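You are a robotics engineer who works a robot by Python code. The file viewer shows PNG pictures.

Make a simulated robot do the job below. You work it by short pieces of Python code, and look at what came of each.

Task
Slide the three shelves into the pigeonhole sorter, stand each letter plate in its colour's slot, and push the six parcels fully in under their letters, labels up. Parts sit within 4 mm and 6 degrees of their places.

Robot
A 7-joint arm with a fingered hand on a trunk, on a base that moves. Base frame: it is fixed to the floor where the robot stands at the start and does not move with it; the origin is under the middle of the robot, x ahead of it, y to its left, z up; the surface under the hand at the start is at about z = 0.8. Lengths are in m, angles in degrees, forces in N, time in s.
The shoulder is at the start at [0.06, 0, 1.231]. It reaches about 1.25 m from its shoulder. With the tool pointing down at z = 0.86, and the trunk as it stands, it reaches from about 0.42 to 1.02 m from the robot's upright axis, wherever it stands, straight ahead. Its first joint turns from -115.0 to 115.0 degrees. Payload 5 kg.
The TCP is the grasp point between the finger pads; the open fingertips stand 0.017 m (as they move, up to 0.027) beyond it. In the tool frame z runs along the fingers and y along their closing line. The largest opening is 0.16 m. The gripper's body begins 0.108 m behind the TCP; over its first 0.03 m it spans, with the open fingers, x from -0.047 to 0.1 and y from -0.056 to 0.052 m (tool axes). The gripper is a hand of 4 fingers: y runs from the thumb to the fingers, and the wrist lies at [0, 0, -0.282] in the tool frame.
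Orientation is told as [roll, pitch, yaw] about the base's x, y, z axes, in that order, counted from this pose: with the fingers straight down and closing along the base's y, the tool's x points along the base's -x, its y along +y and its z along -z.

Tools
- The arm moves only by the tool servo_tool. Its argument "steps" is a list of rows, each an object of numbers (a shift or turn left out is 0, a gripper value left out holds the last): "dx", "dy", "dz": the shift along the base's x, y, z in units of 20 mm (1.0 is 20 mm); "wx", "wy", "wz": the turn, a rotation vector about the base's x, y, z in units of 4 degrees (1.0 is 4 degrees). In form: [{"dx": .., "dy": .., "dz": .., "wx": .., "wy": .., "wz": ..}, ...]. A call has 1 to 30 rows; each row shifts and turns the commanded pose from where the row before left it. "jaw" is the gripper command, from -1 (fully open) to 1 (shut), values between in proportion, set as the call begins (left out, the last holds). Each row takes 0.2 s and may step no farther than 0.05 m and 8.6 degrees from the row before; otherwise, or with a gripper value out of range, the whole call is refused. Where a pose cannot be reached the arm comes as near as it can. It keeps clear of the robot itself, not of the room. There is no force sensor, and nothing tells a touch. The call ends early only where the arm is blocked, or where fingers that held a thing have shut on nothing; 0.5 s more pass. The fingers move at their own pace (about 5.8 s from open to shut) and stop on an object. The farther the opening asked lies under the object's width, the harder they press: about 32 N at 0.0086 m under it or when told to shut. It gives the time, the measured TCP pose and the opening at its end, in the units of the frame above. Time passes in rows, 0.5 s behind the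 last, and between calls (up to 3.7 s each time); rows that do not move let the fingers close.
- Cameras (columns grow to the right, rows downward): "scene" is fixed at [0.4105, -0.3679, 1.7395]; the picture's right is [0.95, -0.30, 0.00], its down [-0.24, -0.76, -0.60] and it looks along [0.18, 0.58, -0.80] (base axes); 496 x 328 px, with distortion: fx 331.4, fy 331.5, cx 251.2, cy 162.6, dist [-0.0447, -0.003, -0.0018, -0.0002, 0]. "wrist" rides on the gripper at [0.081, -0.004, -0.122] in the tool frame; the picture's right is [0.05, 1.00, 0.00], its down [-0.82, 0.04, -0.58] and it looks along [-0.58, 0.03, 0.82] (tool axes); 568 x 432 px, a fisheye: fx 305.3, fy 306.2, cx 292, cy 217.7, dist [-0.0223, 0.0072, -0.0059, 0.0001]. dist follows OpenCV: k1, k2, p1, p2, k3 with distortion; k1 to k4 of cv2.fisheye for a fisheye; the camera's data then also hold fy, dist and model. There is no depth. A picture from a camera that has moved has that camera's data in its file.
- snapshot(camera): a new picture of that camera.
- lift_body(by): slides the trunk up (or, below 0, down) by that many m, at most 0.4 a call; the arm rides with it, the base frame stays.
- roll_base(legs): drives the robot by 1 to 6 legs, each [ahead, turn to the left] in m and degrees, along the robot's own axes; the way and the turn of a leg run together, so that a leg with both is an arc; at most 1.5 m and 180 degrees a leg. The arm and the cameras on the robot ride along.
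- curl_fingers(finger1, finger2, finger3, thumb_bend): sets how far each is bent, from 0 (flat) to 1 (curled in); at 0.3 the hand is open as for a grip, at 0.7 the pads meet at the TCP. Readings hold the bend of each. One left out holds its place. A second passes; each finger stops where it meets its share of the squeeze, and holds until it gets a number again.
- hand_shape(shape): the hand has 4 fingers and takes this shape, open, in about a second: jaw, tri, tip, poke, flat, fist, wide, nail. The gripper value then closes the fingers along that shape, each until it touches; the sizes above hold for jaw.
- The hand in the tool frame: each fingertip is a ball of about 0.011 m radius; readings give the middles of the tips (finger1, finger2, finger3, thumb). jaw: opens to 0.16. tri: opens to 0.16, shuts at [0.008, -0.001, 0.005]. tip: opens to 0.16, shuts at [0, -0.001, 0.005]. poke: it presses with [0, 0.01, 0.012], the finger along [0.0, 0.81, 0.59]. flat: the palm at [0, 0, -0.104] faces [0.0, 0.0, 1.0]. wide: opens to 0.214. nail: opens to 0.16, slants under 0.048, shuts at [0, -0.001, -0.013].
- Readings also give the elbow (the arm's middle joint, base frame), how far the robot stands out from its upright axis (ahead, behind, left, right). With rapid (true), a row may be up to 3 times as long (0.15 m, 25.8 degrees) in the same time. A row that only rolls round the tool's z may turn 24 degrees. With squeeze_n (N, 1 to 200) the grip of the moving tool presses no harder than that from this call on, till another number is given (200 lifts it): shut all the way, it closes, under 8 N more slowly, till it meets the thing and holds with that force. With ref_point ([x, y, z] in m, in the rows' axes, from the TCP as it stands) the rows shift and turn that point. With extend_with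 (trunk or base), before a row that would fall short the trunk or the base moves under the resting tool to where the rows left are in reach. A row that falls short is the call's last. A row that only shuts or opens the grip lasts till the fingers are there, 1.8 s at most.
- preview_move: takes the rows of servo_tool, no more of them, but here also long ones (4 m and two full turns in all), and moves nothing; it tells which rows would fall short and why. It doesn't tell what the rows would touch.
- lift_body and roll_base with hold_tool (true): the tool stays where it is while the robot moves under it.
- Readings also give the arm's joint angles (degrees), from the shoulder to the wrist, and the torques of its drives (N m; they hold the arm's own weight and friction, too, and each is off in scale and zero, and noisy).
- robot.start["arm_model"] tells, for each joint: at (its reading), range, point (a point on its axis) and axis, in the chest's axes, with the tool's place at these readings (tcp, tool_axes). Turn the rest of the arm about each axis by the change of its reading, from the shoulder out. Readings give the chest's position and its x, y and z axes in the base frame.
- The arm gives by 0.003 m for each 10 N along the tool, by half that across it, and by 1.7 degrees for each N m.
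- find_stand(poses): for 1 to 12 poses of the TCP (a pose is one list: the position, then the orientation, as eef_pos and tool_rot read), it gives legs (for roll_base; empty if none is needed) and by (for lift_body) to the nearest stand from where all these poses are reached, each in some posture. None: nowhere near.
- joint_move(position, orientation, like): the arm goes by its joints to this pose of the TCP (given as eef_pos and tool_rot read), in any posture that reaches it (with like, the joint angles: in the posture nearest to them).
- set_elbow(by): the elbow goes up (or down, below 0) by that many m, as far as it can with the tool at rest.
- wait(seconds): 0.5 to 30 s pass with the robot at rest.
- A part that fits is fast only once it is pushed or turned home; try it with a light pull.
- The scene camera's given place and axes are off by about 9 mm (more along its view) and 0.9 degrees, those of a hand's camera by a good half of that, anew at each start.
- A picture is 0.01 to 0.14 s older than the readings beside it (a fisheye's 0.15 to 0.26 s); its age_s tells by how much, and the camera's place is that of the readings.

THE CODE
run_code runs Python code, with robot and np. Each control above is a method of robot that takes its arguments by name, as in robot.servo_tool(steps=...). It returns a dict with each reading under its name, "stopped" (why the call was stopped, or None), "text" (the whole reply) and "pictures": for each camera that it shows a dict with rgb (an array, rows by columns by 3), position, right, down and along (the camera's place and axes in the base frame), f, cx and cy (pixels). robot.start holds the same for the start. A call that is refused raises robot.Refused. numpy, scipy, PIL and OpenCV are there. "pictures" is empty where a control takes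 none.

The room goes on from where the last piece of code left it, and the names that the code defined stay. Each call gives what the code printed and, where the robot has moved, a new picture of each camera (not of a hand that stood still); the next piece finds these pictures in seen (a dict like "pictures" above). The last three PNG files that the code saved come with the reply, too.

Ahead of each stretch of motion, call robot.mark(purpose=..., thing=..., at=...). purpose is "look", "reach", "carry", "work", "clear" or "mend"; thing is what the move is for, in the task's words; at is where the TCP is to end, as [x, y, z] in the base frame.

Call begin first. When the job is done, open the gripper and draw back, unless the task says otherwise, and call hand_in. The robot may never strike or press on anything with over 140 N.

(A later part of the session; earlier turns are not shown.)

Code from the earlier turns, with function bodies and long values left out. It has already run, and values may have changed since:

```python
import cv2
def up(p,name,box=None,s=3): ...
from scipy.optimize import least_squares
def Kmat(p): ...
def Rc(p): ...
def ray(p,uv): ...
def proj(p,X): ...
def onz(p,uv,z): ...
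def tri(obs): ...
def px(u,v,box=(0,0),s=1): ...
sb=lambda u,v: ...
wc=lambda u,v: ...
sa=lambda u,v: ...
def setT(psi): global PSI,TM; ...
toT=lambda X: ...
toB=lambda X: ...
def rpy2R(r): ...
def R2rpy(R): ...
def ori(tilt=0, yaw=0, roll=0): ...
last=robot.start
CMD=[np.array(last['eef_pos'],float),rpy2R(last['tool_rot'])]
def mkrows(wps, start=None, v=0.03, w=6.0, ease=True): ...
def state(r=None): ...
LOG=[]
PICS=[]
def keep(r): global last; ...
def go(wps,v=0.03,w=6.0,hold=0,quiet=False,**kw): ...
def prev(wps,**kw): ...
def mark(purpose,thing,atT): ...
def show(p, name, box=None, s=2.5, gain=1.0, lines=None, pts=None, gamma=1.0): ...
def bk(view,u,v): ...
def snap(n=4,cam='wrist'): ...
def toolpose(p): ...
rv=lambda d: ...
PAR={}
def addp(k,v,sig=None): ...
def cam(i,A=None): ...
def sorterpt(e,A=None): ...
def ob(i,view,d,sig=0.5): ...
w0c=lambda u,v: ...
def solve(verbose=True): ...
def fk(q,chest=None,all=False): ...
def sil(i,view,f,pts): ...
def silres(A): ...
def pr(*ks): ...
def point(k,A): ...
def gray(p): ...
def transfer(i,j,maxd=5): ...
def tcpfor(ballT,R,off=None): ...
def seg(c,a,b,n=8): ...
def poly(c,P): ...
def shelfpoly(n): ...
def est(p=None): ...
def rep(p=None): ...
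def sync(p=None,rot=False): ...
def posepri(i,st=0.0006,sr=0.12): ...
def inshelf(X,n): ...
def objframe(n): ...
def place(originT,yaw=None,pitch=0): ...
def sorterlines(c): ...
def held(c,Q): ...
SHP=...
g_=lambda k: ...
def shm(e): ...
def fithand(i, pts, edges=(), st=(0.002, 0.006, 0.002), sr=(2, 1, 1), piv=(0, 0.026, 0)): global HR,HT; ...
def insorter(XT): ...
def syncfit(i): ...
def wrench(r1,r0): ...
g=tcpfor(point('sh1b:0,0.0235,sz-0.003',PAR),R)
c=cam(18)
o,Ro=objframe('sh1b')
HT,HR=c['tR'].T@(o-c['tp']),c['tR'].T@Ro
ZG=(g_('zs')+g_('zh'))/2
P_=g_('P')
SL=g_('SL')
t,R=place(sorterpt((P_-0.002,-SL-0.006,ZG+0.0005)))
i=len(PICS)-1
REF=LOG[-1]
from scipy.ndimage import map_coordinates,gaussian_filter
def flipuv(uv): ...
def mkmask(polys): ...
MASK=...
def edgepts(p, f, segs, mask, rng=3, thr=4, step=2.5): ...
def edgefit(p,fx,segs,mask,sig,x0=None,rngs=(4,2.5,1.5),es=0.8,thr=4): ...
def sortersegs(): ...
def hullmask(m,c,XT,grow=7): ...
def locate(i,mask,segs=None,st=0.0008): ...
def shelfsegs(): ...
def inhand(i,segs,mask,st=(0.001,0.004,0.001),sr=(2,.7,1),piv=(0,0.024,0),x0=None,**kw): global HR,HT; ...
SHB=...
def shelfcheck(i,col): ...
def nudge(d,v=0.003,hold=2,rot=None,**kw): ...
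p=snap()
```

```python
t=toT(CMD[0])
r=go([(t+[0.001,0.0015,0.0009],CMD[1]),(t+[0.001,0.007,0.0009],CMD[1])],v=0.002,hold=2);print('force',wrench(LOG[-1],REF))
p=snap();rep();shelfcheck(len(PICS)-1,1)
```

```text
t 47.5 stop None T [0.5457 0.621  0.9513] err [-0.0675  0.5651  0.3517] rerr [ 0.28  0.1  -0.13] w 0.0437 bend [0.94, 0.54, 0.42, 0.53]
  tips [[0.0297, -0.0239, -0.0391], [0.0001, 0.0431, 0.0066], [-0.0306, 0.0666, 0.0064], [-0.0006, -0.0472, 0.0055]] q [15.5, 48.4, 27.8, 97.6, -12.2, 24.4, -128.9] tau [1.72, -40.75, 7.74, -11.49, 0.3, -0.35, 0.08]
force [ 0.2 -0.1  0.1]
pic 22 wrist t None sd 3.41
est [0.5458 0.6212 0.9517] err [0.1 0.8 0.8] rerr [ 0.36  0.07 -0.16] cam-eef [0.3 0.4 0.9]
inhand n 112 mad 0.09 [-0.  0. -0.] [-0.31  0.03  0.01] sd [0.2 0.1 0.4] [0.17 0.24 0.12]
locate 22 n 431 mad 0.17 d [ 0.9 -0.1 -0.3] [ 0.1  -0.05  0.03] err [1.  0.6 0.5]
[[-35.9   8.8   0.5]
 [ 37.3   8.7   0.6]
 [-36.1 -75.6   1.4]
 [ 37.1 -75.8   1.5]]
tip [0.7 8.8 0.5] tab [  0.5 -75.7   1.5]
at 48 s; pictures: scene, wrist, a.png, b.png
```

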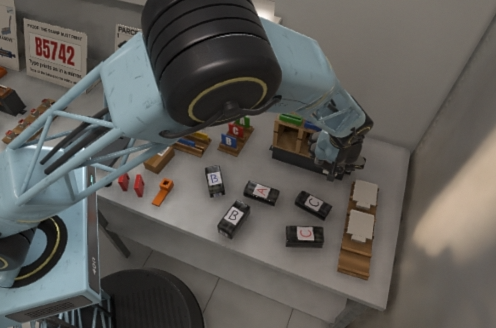

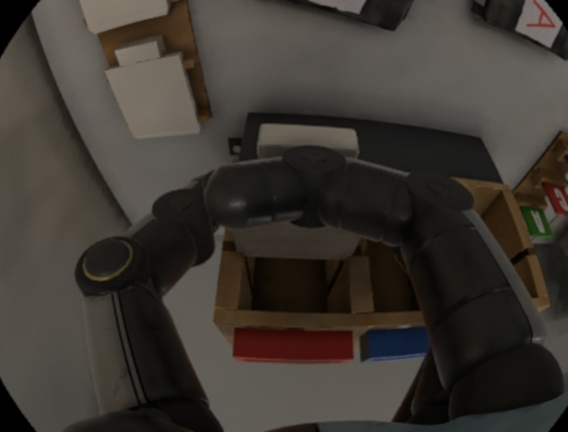

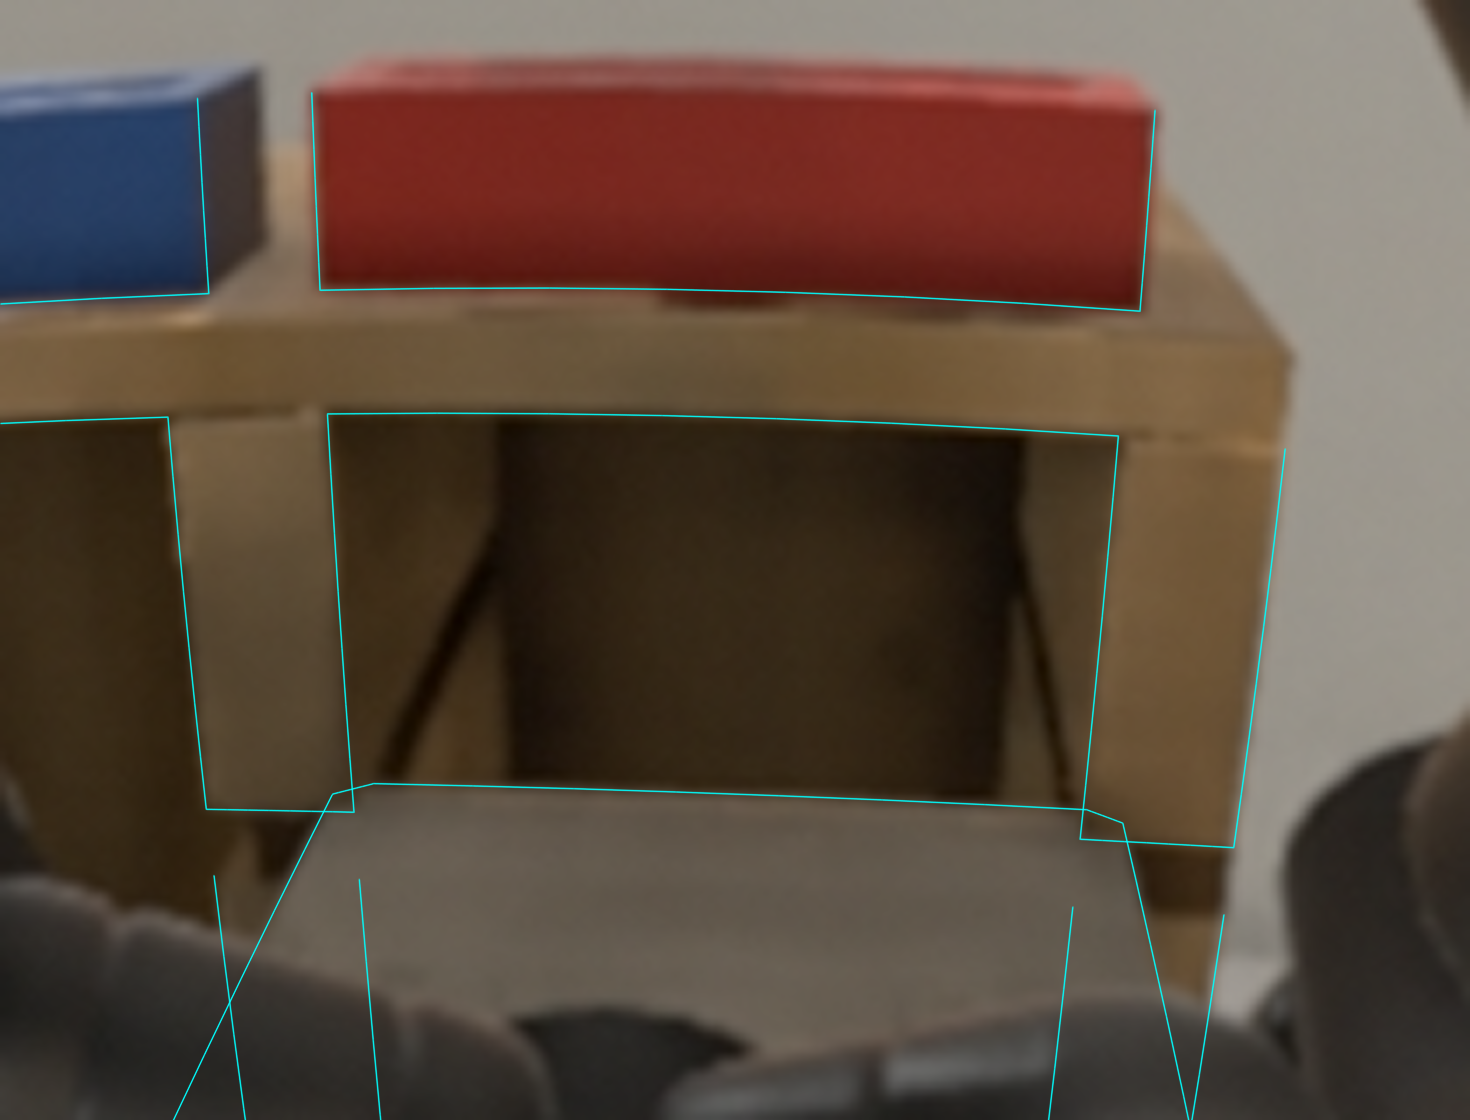

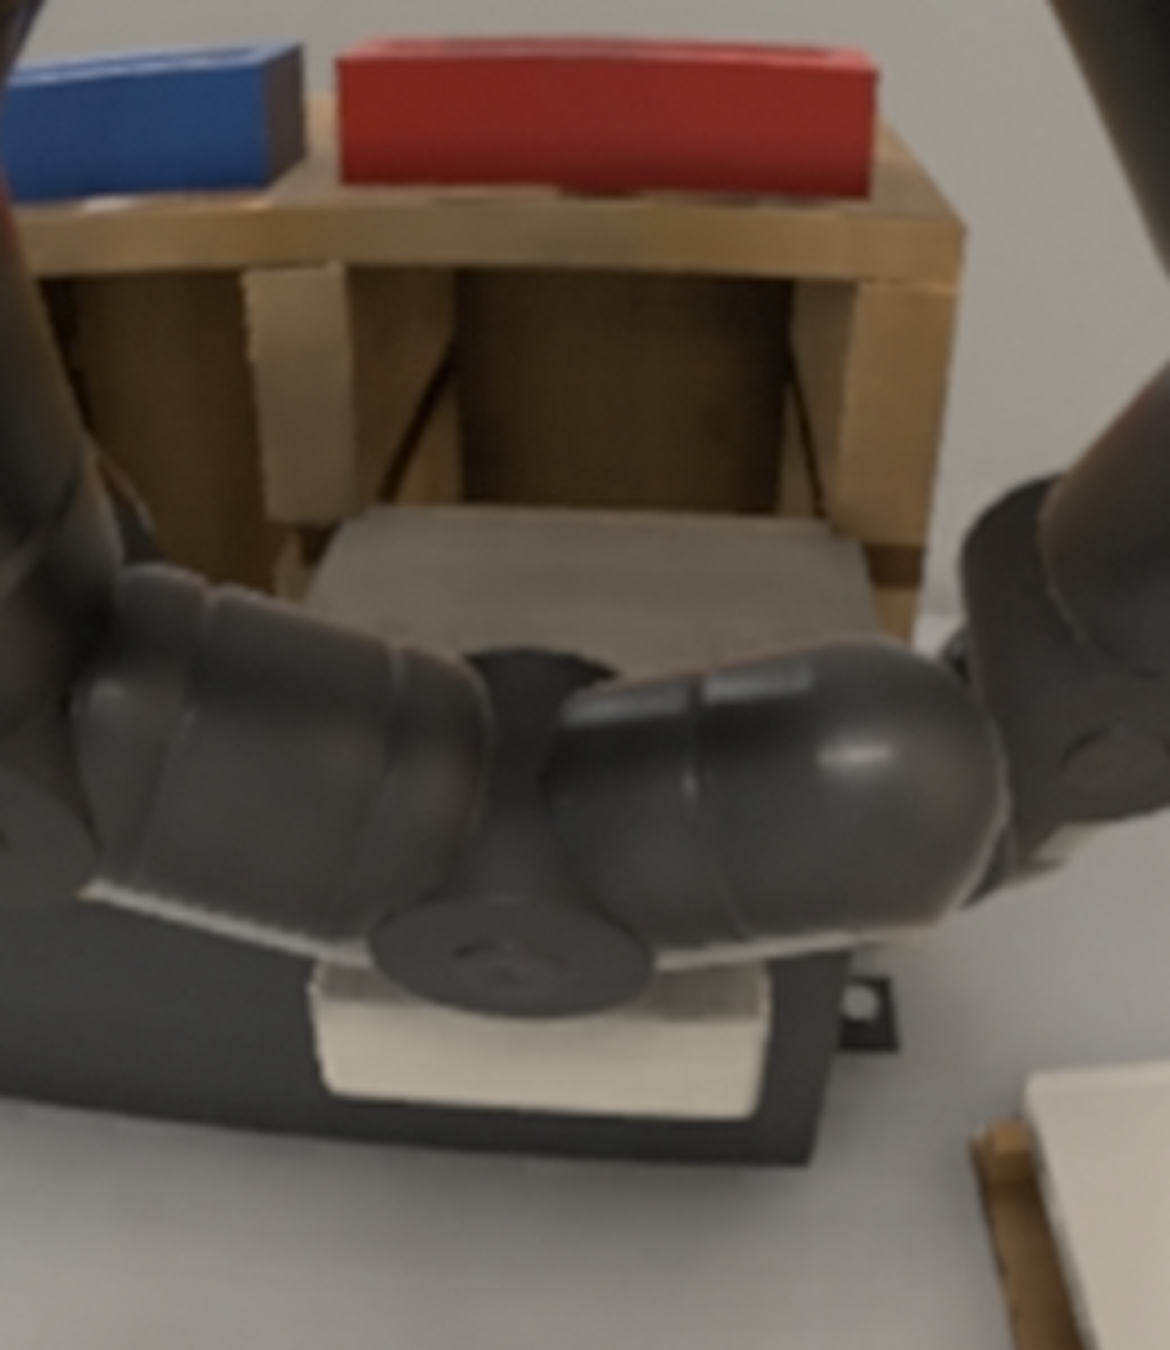

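```python
nudge([-0.4,16,-0.6],v=0.004,hold=0)
F=wrench(LOG[-1],REF)
if abs(F[1])<4:
    keep(robot.curl_fingers(finger2=0.46,thumb_bend=0.46));state()
p=snap();rep();show(p,'b.png',(140,60,400,360),4.5,gain=1.3,gamma=0.8)
```

```text
t 49.0 stop None T [0.545  0.6381 0.9506] err [-0.1866  1.7383  0.2517] rerr [ 0.38  0.1  -0.23] w 0.0437 bend [0.94, 0.53, 0.42, 0.54]
  tips [[0.0297, -0.0239, -0.0391], [0.0001, 0.0431, 0.0066], [-0.0306, 0.0666, 0.0064], [-0.0006, -0.0472, 0.0055]] q [13.9, 49.2, 27.4, 95.6, -12.4, 25.3, -128.0] tau [2.86, -42.17, 7.79, -11.33, 0.31, -0.18, 0.11]
force [-0.1 -1.7  2.4]
t 50.1 stop None T [0.545  0.638  0.9505] err [-0.1995  1.5975  0.1517] rerr [ 0.38  0.1  -0.23] w 0.0505 bend [0.94, 0.46, 0.42, 0.46]
  tips [[0.0297, -0.0239, -0.0391], [0.0003, 0.0588, 0.0056], [-0.0306, 0.0666, 0.0064], [0.0009, -0.0622, 0.004]] q [13.9, 49.2, 27.4, 95.7, -12.4, 25.2, -128.0] tau [2.67, -40.53, 7.48, -11.65, 0.37, -0.14, 0.09]
pic 23 wrist t None sd 1.74
est [0.5454 0.6379 0.9506] err [0.2 1.5 0.3] rerr [ 0.41  0.11 -0.24] cam-eef [ 0.8 -0.2  0.3]
at 50 s; pictures: scene, wrist, b.png
```

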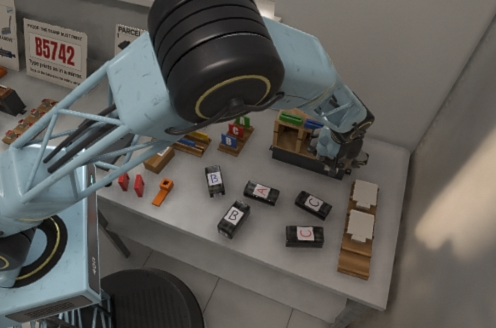

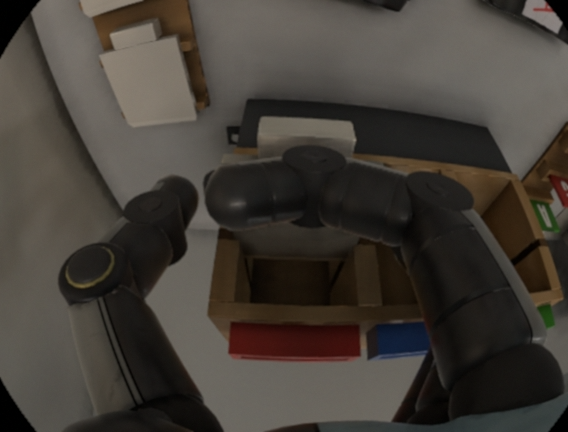

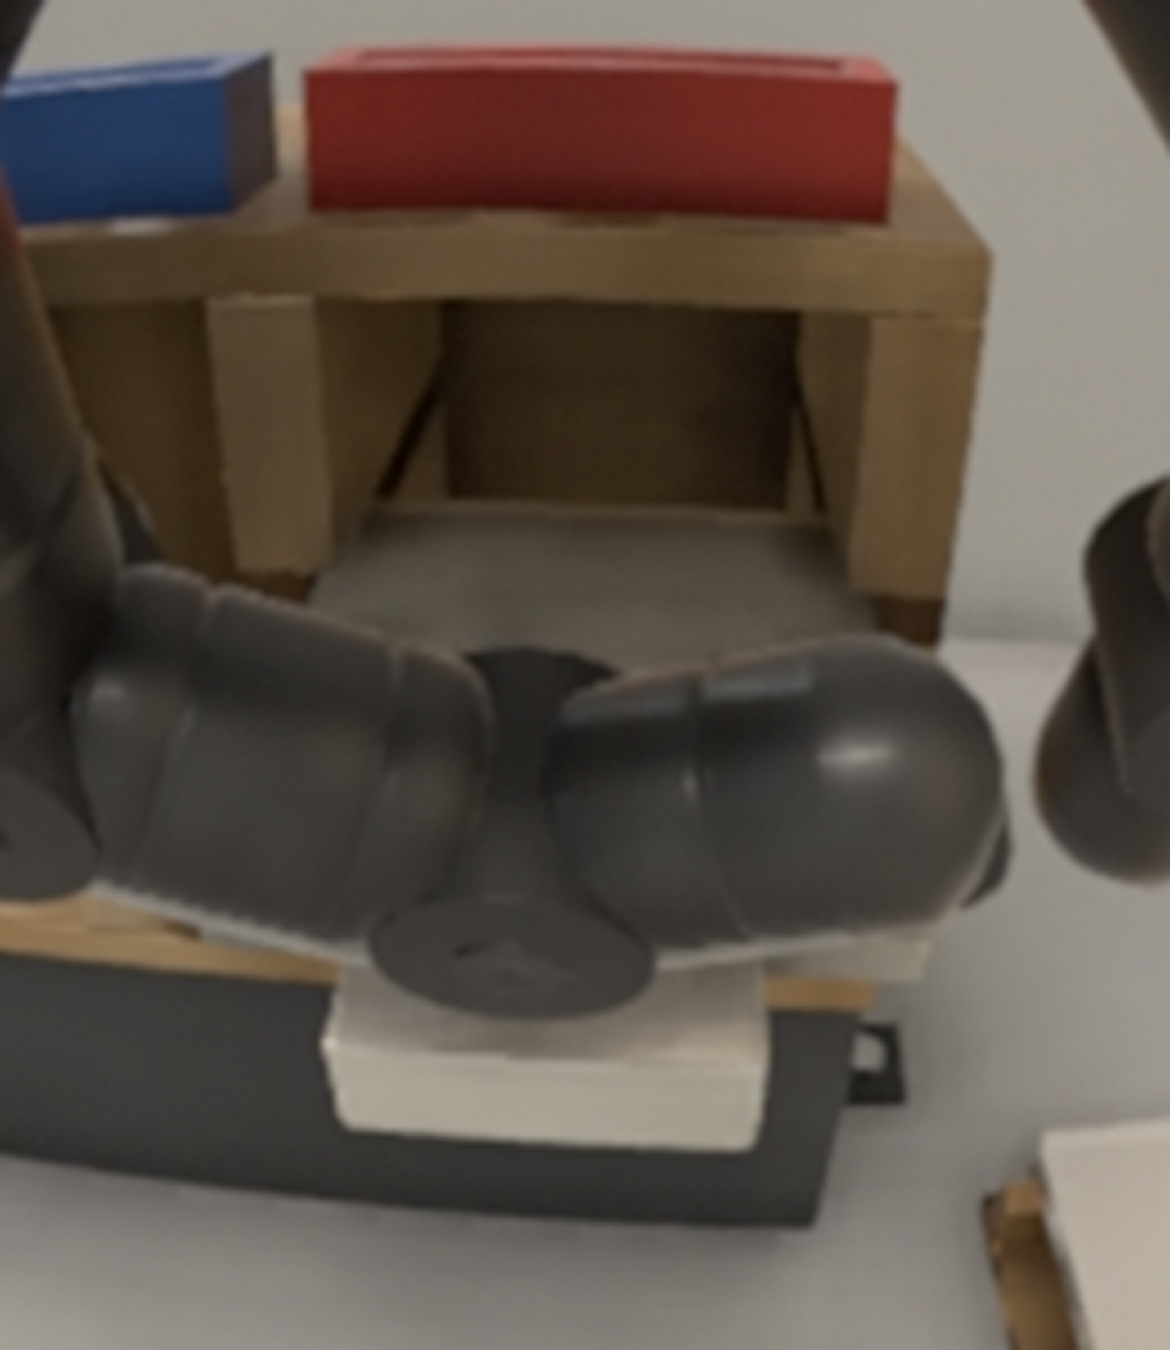

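```python
def f3at(p,R): return tcpfor(sorterpt(p),R,np.array([-0.030,last['fingertips'][2][1],0.006]))
def pushshelf(col,name):
    global REF
    R=CMD[1];t=toT(CMD[0]);a=col*g_('P')
    s=f3at((a,-0.092,ZG-0.008),R);m=f3at((a,-0.06,ZG-0.005),R);e=f3at((a,-0.029,ZG-0.004),R)
    mark('work',name,e)
    go([(t+[0,-0.066,0],R),([t[0]+0.025,s[1]-0.002,s[2]+0.008],R),(s,R)],v=0.018);REF=LOG[-1]
    go([(m,R),(e,R)],v=0.007,hold=1);F=wrench(LOG[-1],REF);print('force',F);return F
F=pushshelf(1,'first shelf')
p=snap();rep();show(p,'b.png',gain=1.3,gamma=0.8)
```

```text
t 52.5 stop None T [0.6149 0.5557 0.9329] err [0.9862 2.0511 0.8586] rerr [ 0.38  0.1  -0.23] w 0.0499 bend [0.94, 0.46, 0.42, 0.47]
  tips [[0.0297, -0.0239, -0.0391], [0.0003, 0.0588, 0.0056], [-0.0306, 0.0666, 0.0064], [0.001, -0.0612, 0.0041]] q [24.0, 51.2, 29.4, 95.9, -12.3, 26.1, -137.2] tau [2.29, -41.46, 8.18, -11.01, 0.37, -0.2, 0.17]
t 55.3 stop None T [0.6141 0.6176 0.9367] err [0.6302 0.9716 0.6586] rerr [ 0.38  0.1  -0.23] w 0.0499 bend [0.94, 0.46, 0.42, 0.47]
  tips [[0.0297, -0.0239, -0.0391], [0.0003, 0.0588, 0.0056], [-0.0306, 0.0666, 0.0064], [0.001, -0.0612, 0.0041]] q [18.3, 53.6, 28.3, 89.0, -12.6, 29.2, -133.5] tau [2.17, -44.02, 8.93, -11.97, 0.4, -0.16, 0.17]
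force [-0.6 -0.9  3.8]
pic 24 wrist t None sd 4.87
est [0.6144 0.6176 0.9372] err [1.  1.  1.2] rerr [ 0.41  0.1  -0.24] cam-eef [0.7 0.1 1.1]
at 55 s; pictures: scene, wrist, b.png
```

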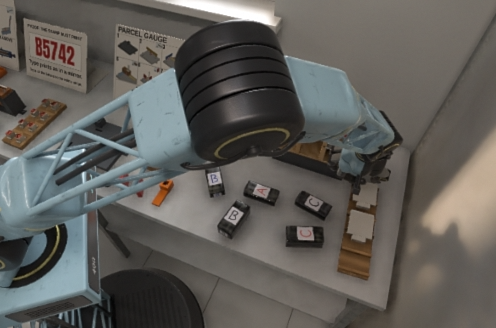

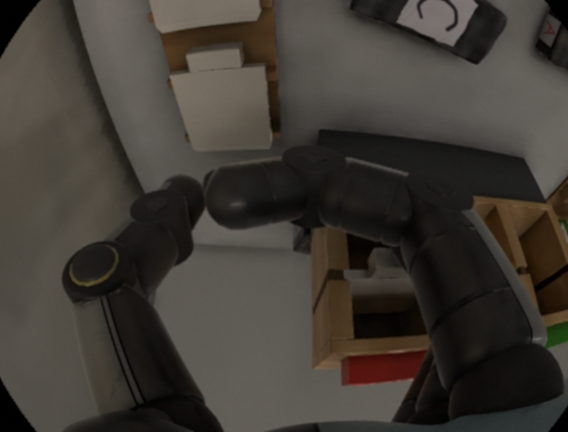

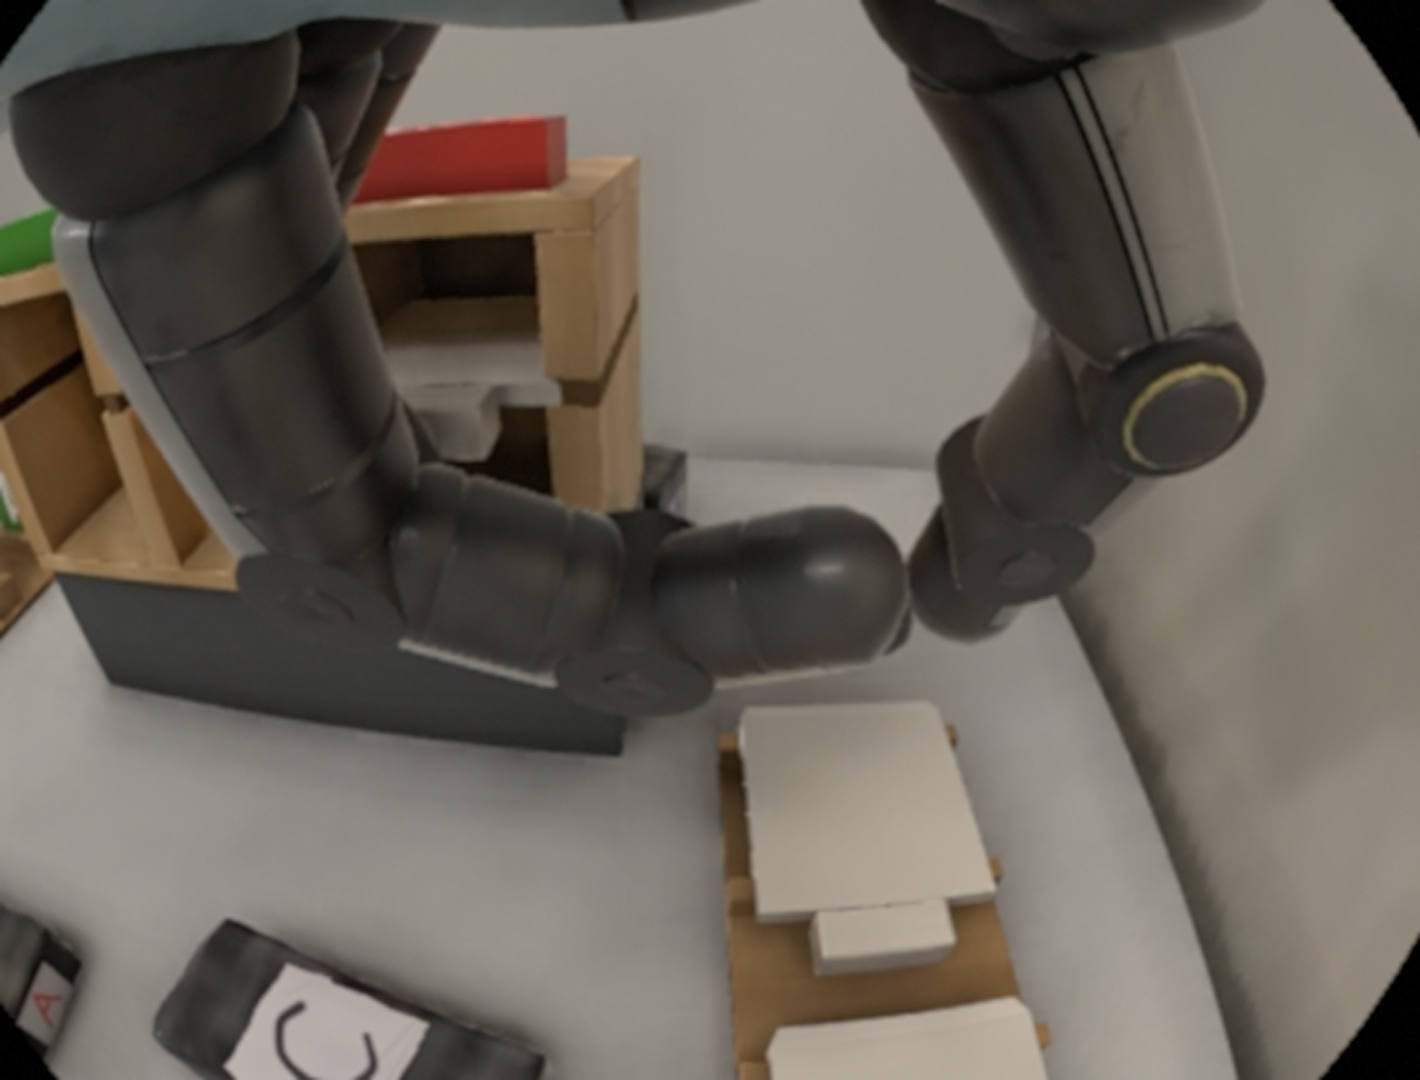

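```python
REF=LOG[-1]
nudge([0,6,0],v=0.002,hold=1)
p=snap();rep();i=len(PICS)-1;posepri(i);c=cam(i)
def homepoly(col,b=0): return [sorterpt((col*g_('P')+q[0],q[1]+b,ZG-0.0005+q[2])) for q in SHP]
show(p,'b.png',(130,70,290,210),8,gain=1.5,gamma=0.8,lines=poly(c,homepoly(1))+sorterlines(c))
```

```text
t 56.5 stop None T [0.6132 0.62   0.9366] err [-0.1698 -2.6083  0.5586] rerr [0.18 0.   0.54] w 0.0499 bend [0.94, 0.46, 0.42, 0.47]
  tips [[0.0297, -0.0239, -0.0391], [0.0003, 0.0588, 0.0056], [-0.0303, 0.0653, 0.0069], [0.001, -0.0612, 0.0041]] q [17.9, 53.9, 28.3, 88.2, -12.9, 29.9, -133.8] tau [-0.96, -44.48, 12.55, -14.25, 1.41, -1.46, 0.65]
force [-0.3  6.7  0.8]
pic 25 wrist t None sd 1.87
est [0.6138 0.6197 0.9374] err [ 0.4 -2.9  1.3] rerr [0.19 0.02 0.49] cam-eef [ 1.1 -0.6  1.6]
at 57 s; pictures: scene, wrist, b.png
```

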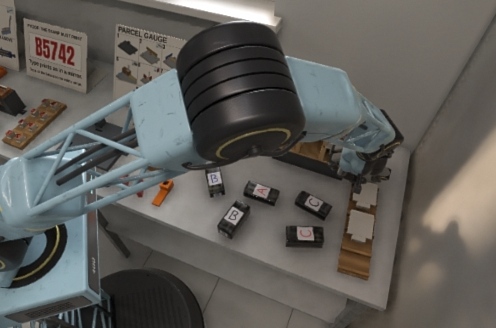

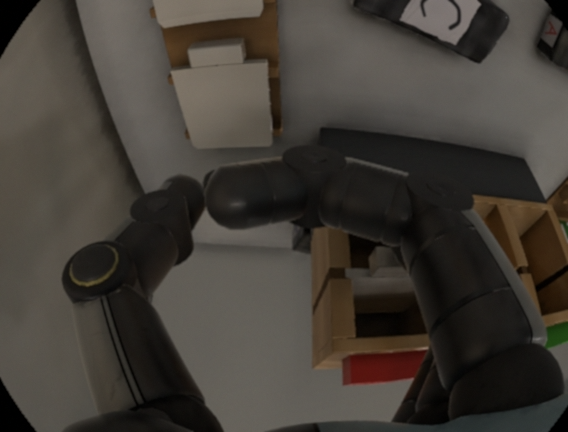

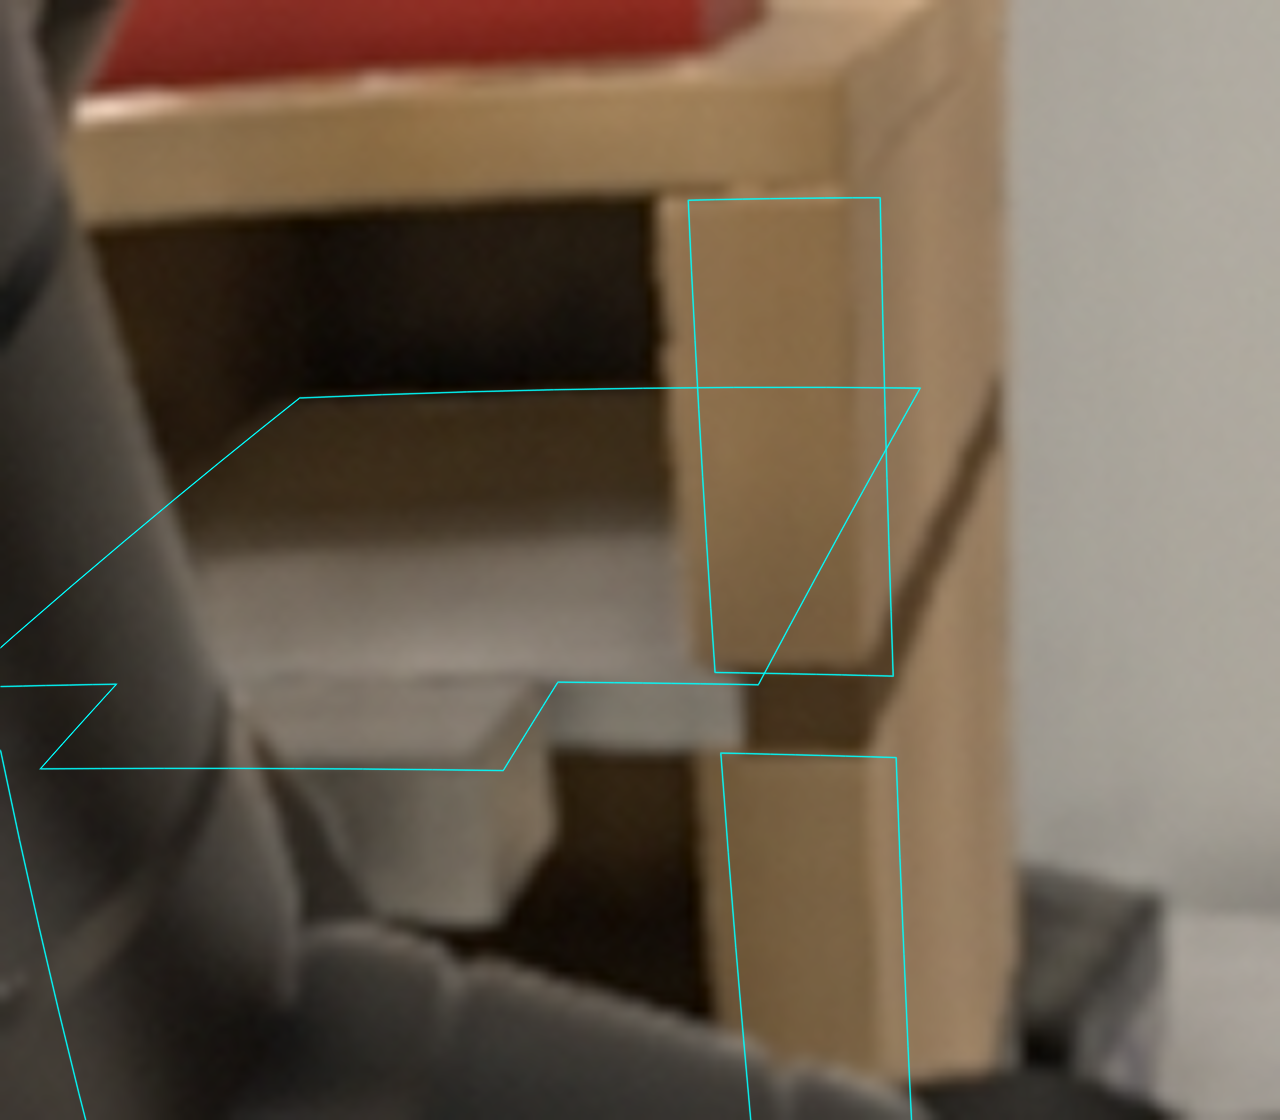

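```python
nudge([0,4,0],v=0.002,hold=1)
p=snap();rep();i=len(PICS)-1;posepri(i);c=cam(i)
show(p,'b.png',(130,70,290,210),8,gain=1.5,gamma=0.8,lines=poly(c,homepoly(1))+sorterlines(c))
```

```text
t 57.6 stop None T [0.6142 0.6213 0.9367] err [ 0.8333 -5.2767  0.6586] rerr [-0.02 -0.1   1.1 ] w 0.0499 bend [0.94, 0.46, 0.42, 0.47]
  tips [[0.0297, -0.0239, -0.0391], [0.0003, 0.0588, 0.0056], [-0.0299, 0.0662, 0.0078], [0.001, -0.0612, 0.0041]] q [18.0, 54.2, 28.5, 87.8, -13.1, 30.3, -134.3] tau [-4.1, -43.83, 15.31, -15.11, 2.37, -2.58, 0.85]
force [-0.8 13.1 -0.5]
pic 26 wrist t None sd 2.1
est [0.6149 0.6215 0.9366] err [ 1.5 -5.1  0.6] rerr [ 0.05 -0.05  1.12] cam-eef [ 1.4  0.3 -0.1]
at 58 s; pictures: scene, wrist, b.png
```

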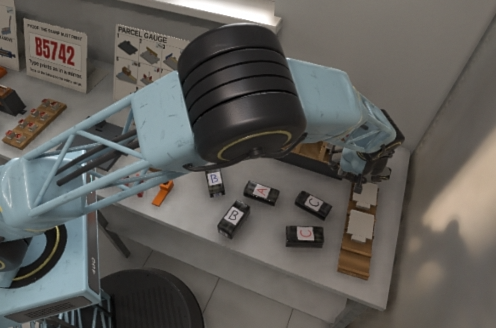

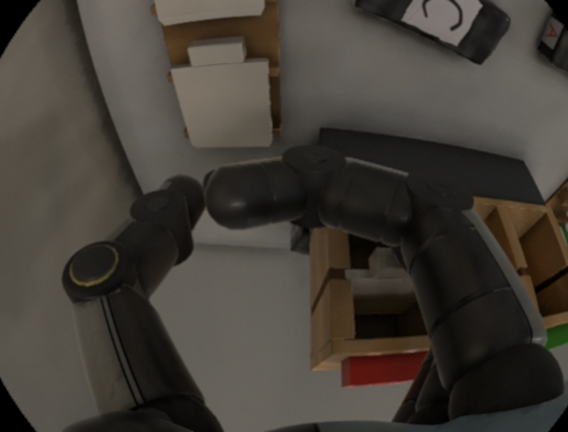

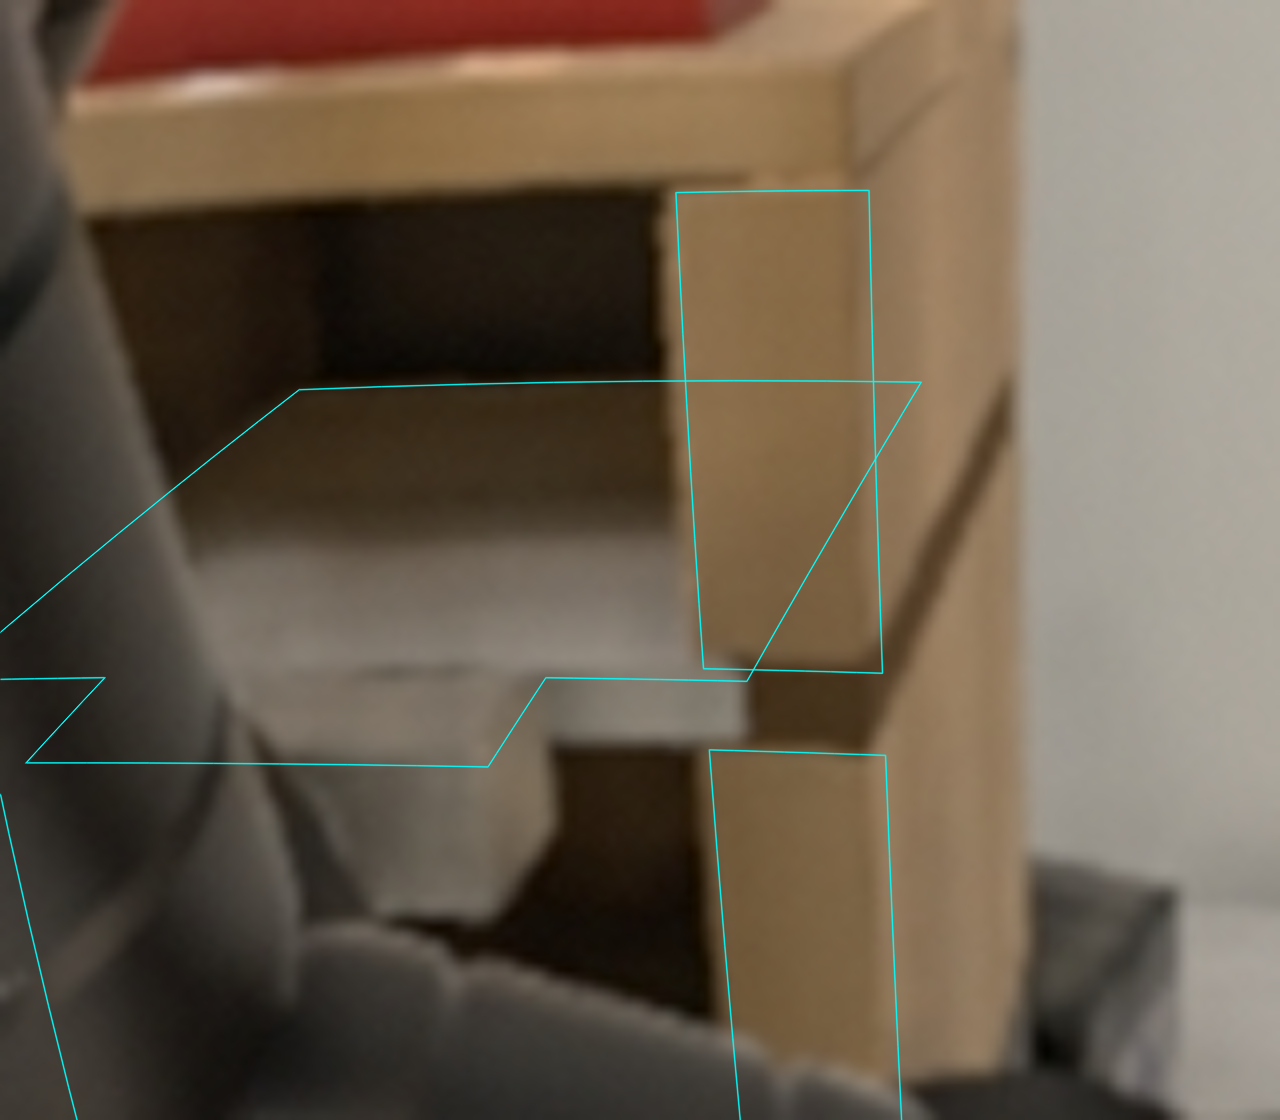

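```python
def rackseg(names):
    S=[]
    for n in names:
        o,Ro=objframe(n)
        P=['-sw,0,sz','-sw,SL-fl,sz','-fw,SL,sz-ft','fw,SL,sz-ft','sw,SL-fl,sz','sw,0,sz'];L=list(zip(P[:-1],P[1:]))
        L+=[('-tw,-td,sz-tb','tw,-td,sz-tb'),('-tw,-td,sz-tt','-tw,-td,sz-tb'),('tw,-td,sz-tt','tw,-td,sz-tb'),('-sw,0,sz-sth','-tw-.002,0,sz-sth'),('sw,0,sz-sth','tw+.002,0,sz-sth')]
        S+=[(o+Ro@shm(a),o+Ro@shm(b)) for a,b in L]
    return S
def reachshelf(n,name,others):
    global R,g
    t=toT(CMD[0]);R=ori(20,PAR[n][2]);g=tcpfor(point(n+':0,0.026,sz-0.003',PAR),R)
    mark('reach',name,g)
    go([(t+[0.003,-0.03,0],CMD[1]),(g+[-0.01,0.005,0.07],R),(g+[0,0,0.025],R)],v=0.022,quiet=True)
    go([(g,R)],v=0.007,hold=2)
    p=snap();rep();i=len(PICS)-1;locate(i,MASK,rackseg([n]+others));c=cam(i)
    for t in ([0.0003,0.0475,0.0060],[0.0003,-0.049,0.0046]): print(inshelf(c['tp']+c['tR']@np.array(t),n))
    show(p,'a.png',(140,60,400,360),4,gain=1.3,gamma=0.8,lines=poly(c,shelfpoly(n)))
reachshelf('sh2','second shelf',['sh3'])
```

```text
t 61.4 stop None T [0.6834 0.5112 0.8256] err [1.0522 0.6245 0.5053] rerr [-0.    0.   -0.51] w 0.0499 bend [0.94, 0.46, 0.42, 0.47]
  tips [[0.0297, -0.0239, -0.0391], [0.0003, 0.0588, 0.0056], [-0.0291, 0.0669, 0.0056], [0.001, -0.0612, 0.0041]] q [29.1, 64.0, 30.0, 86.8, -17.9, 26.3, -144.5] tau [2.17, -45.51, 9.52, -9.05, 0.44, -0.16, 0.1]
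pic 27 wrist t None sd 1.95
est [0.6836 0.5111 0.8256] err [1.2 0.5 0.5] rerr [ 0.09  0.02 -0.49] cam-eef [ 0.3 -0.2 -0. ]
locate 27 n 188 mad 0.19 d [-1.1 -0.7  0.3] [ 0.07  0.07 -0.16] err [ 0.1 -0.2  0.8]
[-0.0477  0.0266 -0.0001]
[0.0488 0.025  0.0011]
at 61 s; pictures: scene, wrist, a.png
```

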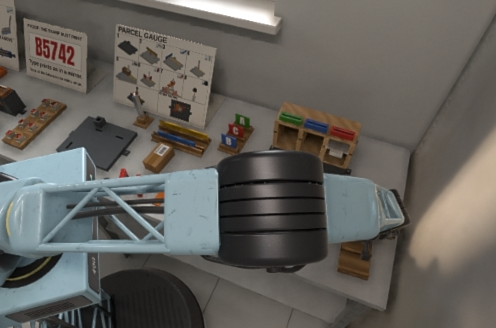

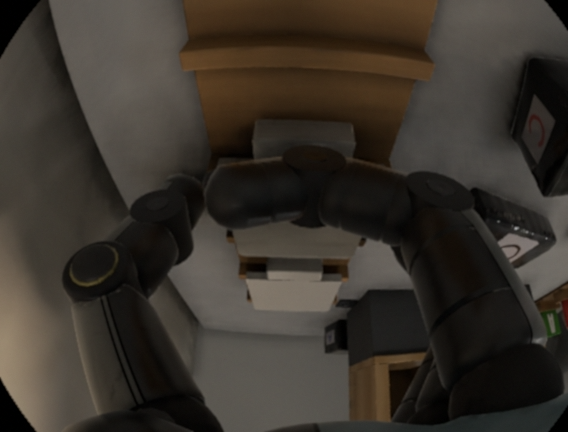

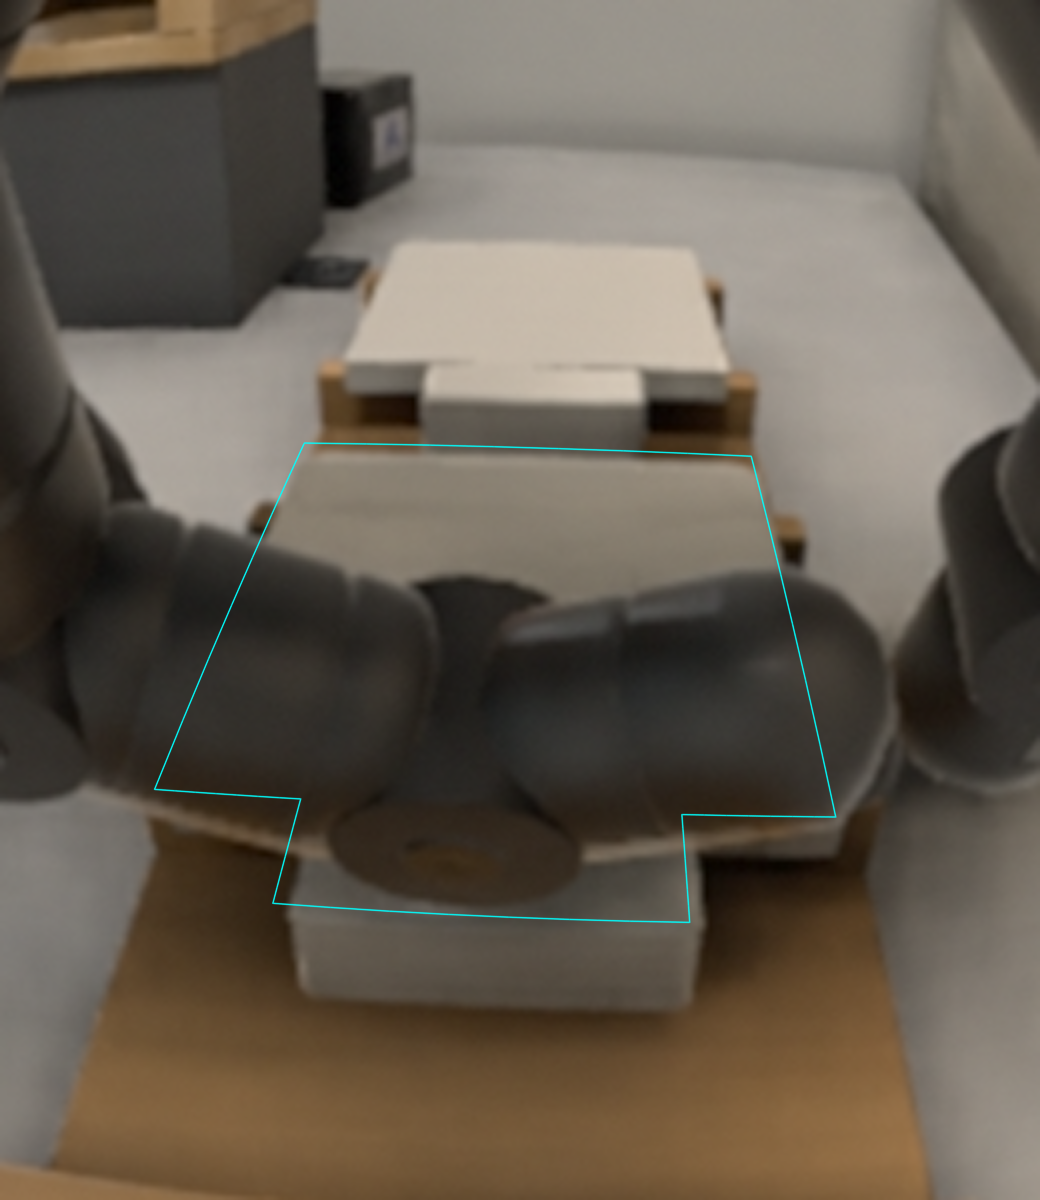

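```python
def takeshelf(n,name,col):
    global HT,HR,REF
    keep(robot.curl_fingers(finger2=0.555,thumb_bend=0.53));state()
    c=cam(len(PICS)-1);o,Ro=objframe(n);HT,HR=c['tR'].T@(o-c['tp']),c['tR'].T@Ro
    CMD[1]=c['tR'].copy();R1=CMD[1]
    t,R=place(sorterpt((col*P_-0.0006,-SL-0.006,ZG+0.0003)),pitch=0.3)
    mark('carry',name,t)
    go([(g+[0,0,0.003],R1),(g+[0,0,0.025],R1)],v=0.009,quiet=True)
    mid=[g[0]-0.03,min(g[1],0.575),0.905]
    go([(mid,R1),(t+[0.012,-0.035,-0.002],R),(t+[0,-0.012,0],R),(t,R)],v=0.02,hold=3)
    snap();rep();REF=LOG[-1];i=len(PICS)-1
    inhand(i,shelfsegs(),MASK,rngs=(7,4));shelfcheck(i,col)
takeshelf('sh2','second shelf',0)
```

```text
t 62.6 stop None T [0.6834 0.5114 0.8257] err [1.001  0.8422 0.6053] rerr [ 0.1   0.01 -0.41] w 0.0426 bend [0.94, 0.53, 0.42, 0.53]
  tips [[0.0297, -0.0239, -0.0391], [0.0001, 0.0447, 0.0071], [-0.0291, 0.0669, 0.0056], [-0.0004, -0.0472, 0.0038]] q [29.1, 64.0, 30.0, 86.8, -17.9, 26.4, -144.6] tau [2.57, -44.01, 10.09, -10.27, 0.45, 0.19, 0.05]
t 67.6 stop None T [0.4668 0.6102 0.9499] err [ 1.2714  2.1322 -0.7981] rerr [ 0.29 -0.12  0.62] w 0.0425 bend [0.94, 0.53, 0.42, 0.53]
  tips [[0.0297, -0.0239, -0.0391], [0.0001, 0.0447, 0.0071], [-0.0291, 0.0669, 0.0056], [0.0004, -0.0463, 0.0045]] q [11.0, 43.2, 25.3, 108.4, -9.2, 16.5, -126.3] tau [2.94, -38.23, 7.31, -10.75, 0.29, -0.32, 0.12]
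pic 28 wrist t None sd 1.54
est [0.4668 0.6097 0.9503] err [ 1.3  1.7 -0.4] rerr [ 0.25 -0.09  0.65] cam-eef [-0.  -0.9  0.8]
inhand n 117 mad 0.1 [ 0.3  0.6 -0.2] [-0.59 -0.66  0.04] sd [0.2 0.1 0.4] [0.17 0.21 0.12]
inhand n 117 mad 0.11 [ 0.   0.  -0.1] [-0.02 -0.06 -0.01] sd [0.2 0.1 0.4] [0.17 0.21 0.12]
locate 28 n 345 mad 0.15 d [0.1 0.2 0.3] [-0.02 -0.06  0.03] err [ 1.4  1.9 -0.1]
[[-37.1  -4.9  -0.2]
 [ 36.1  -4.    1. ]
 [-36.  -89.3  -0.1]
 [ 37.1 -88.4   1. ]]
tip [-0.5 -4.4  0.4] tab [  0.5 -88.9   0.5]
at 68 s; pictures: scene, wrist, a.png, b.png
```

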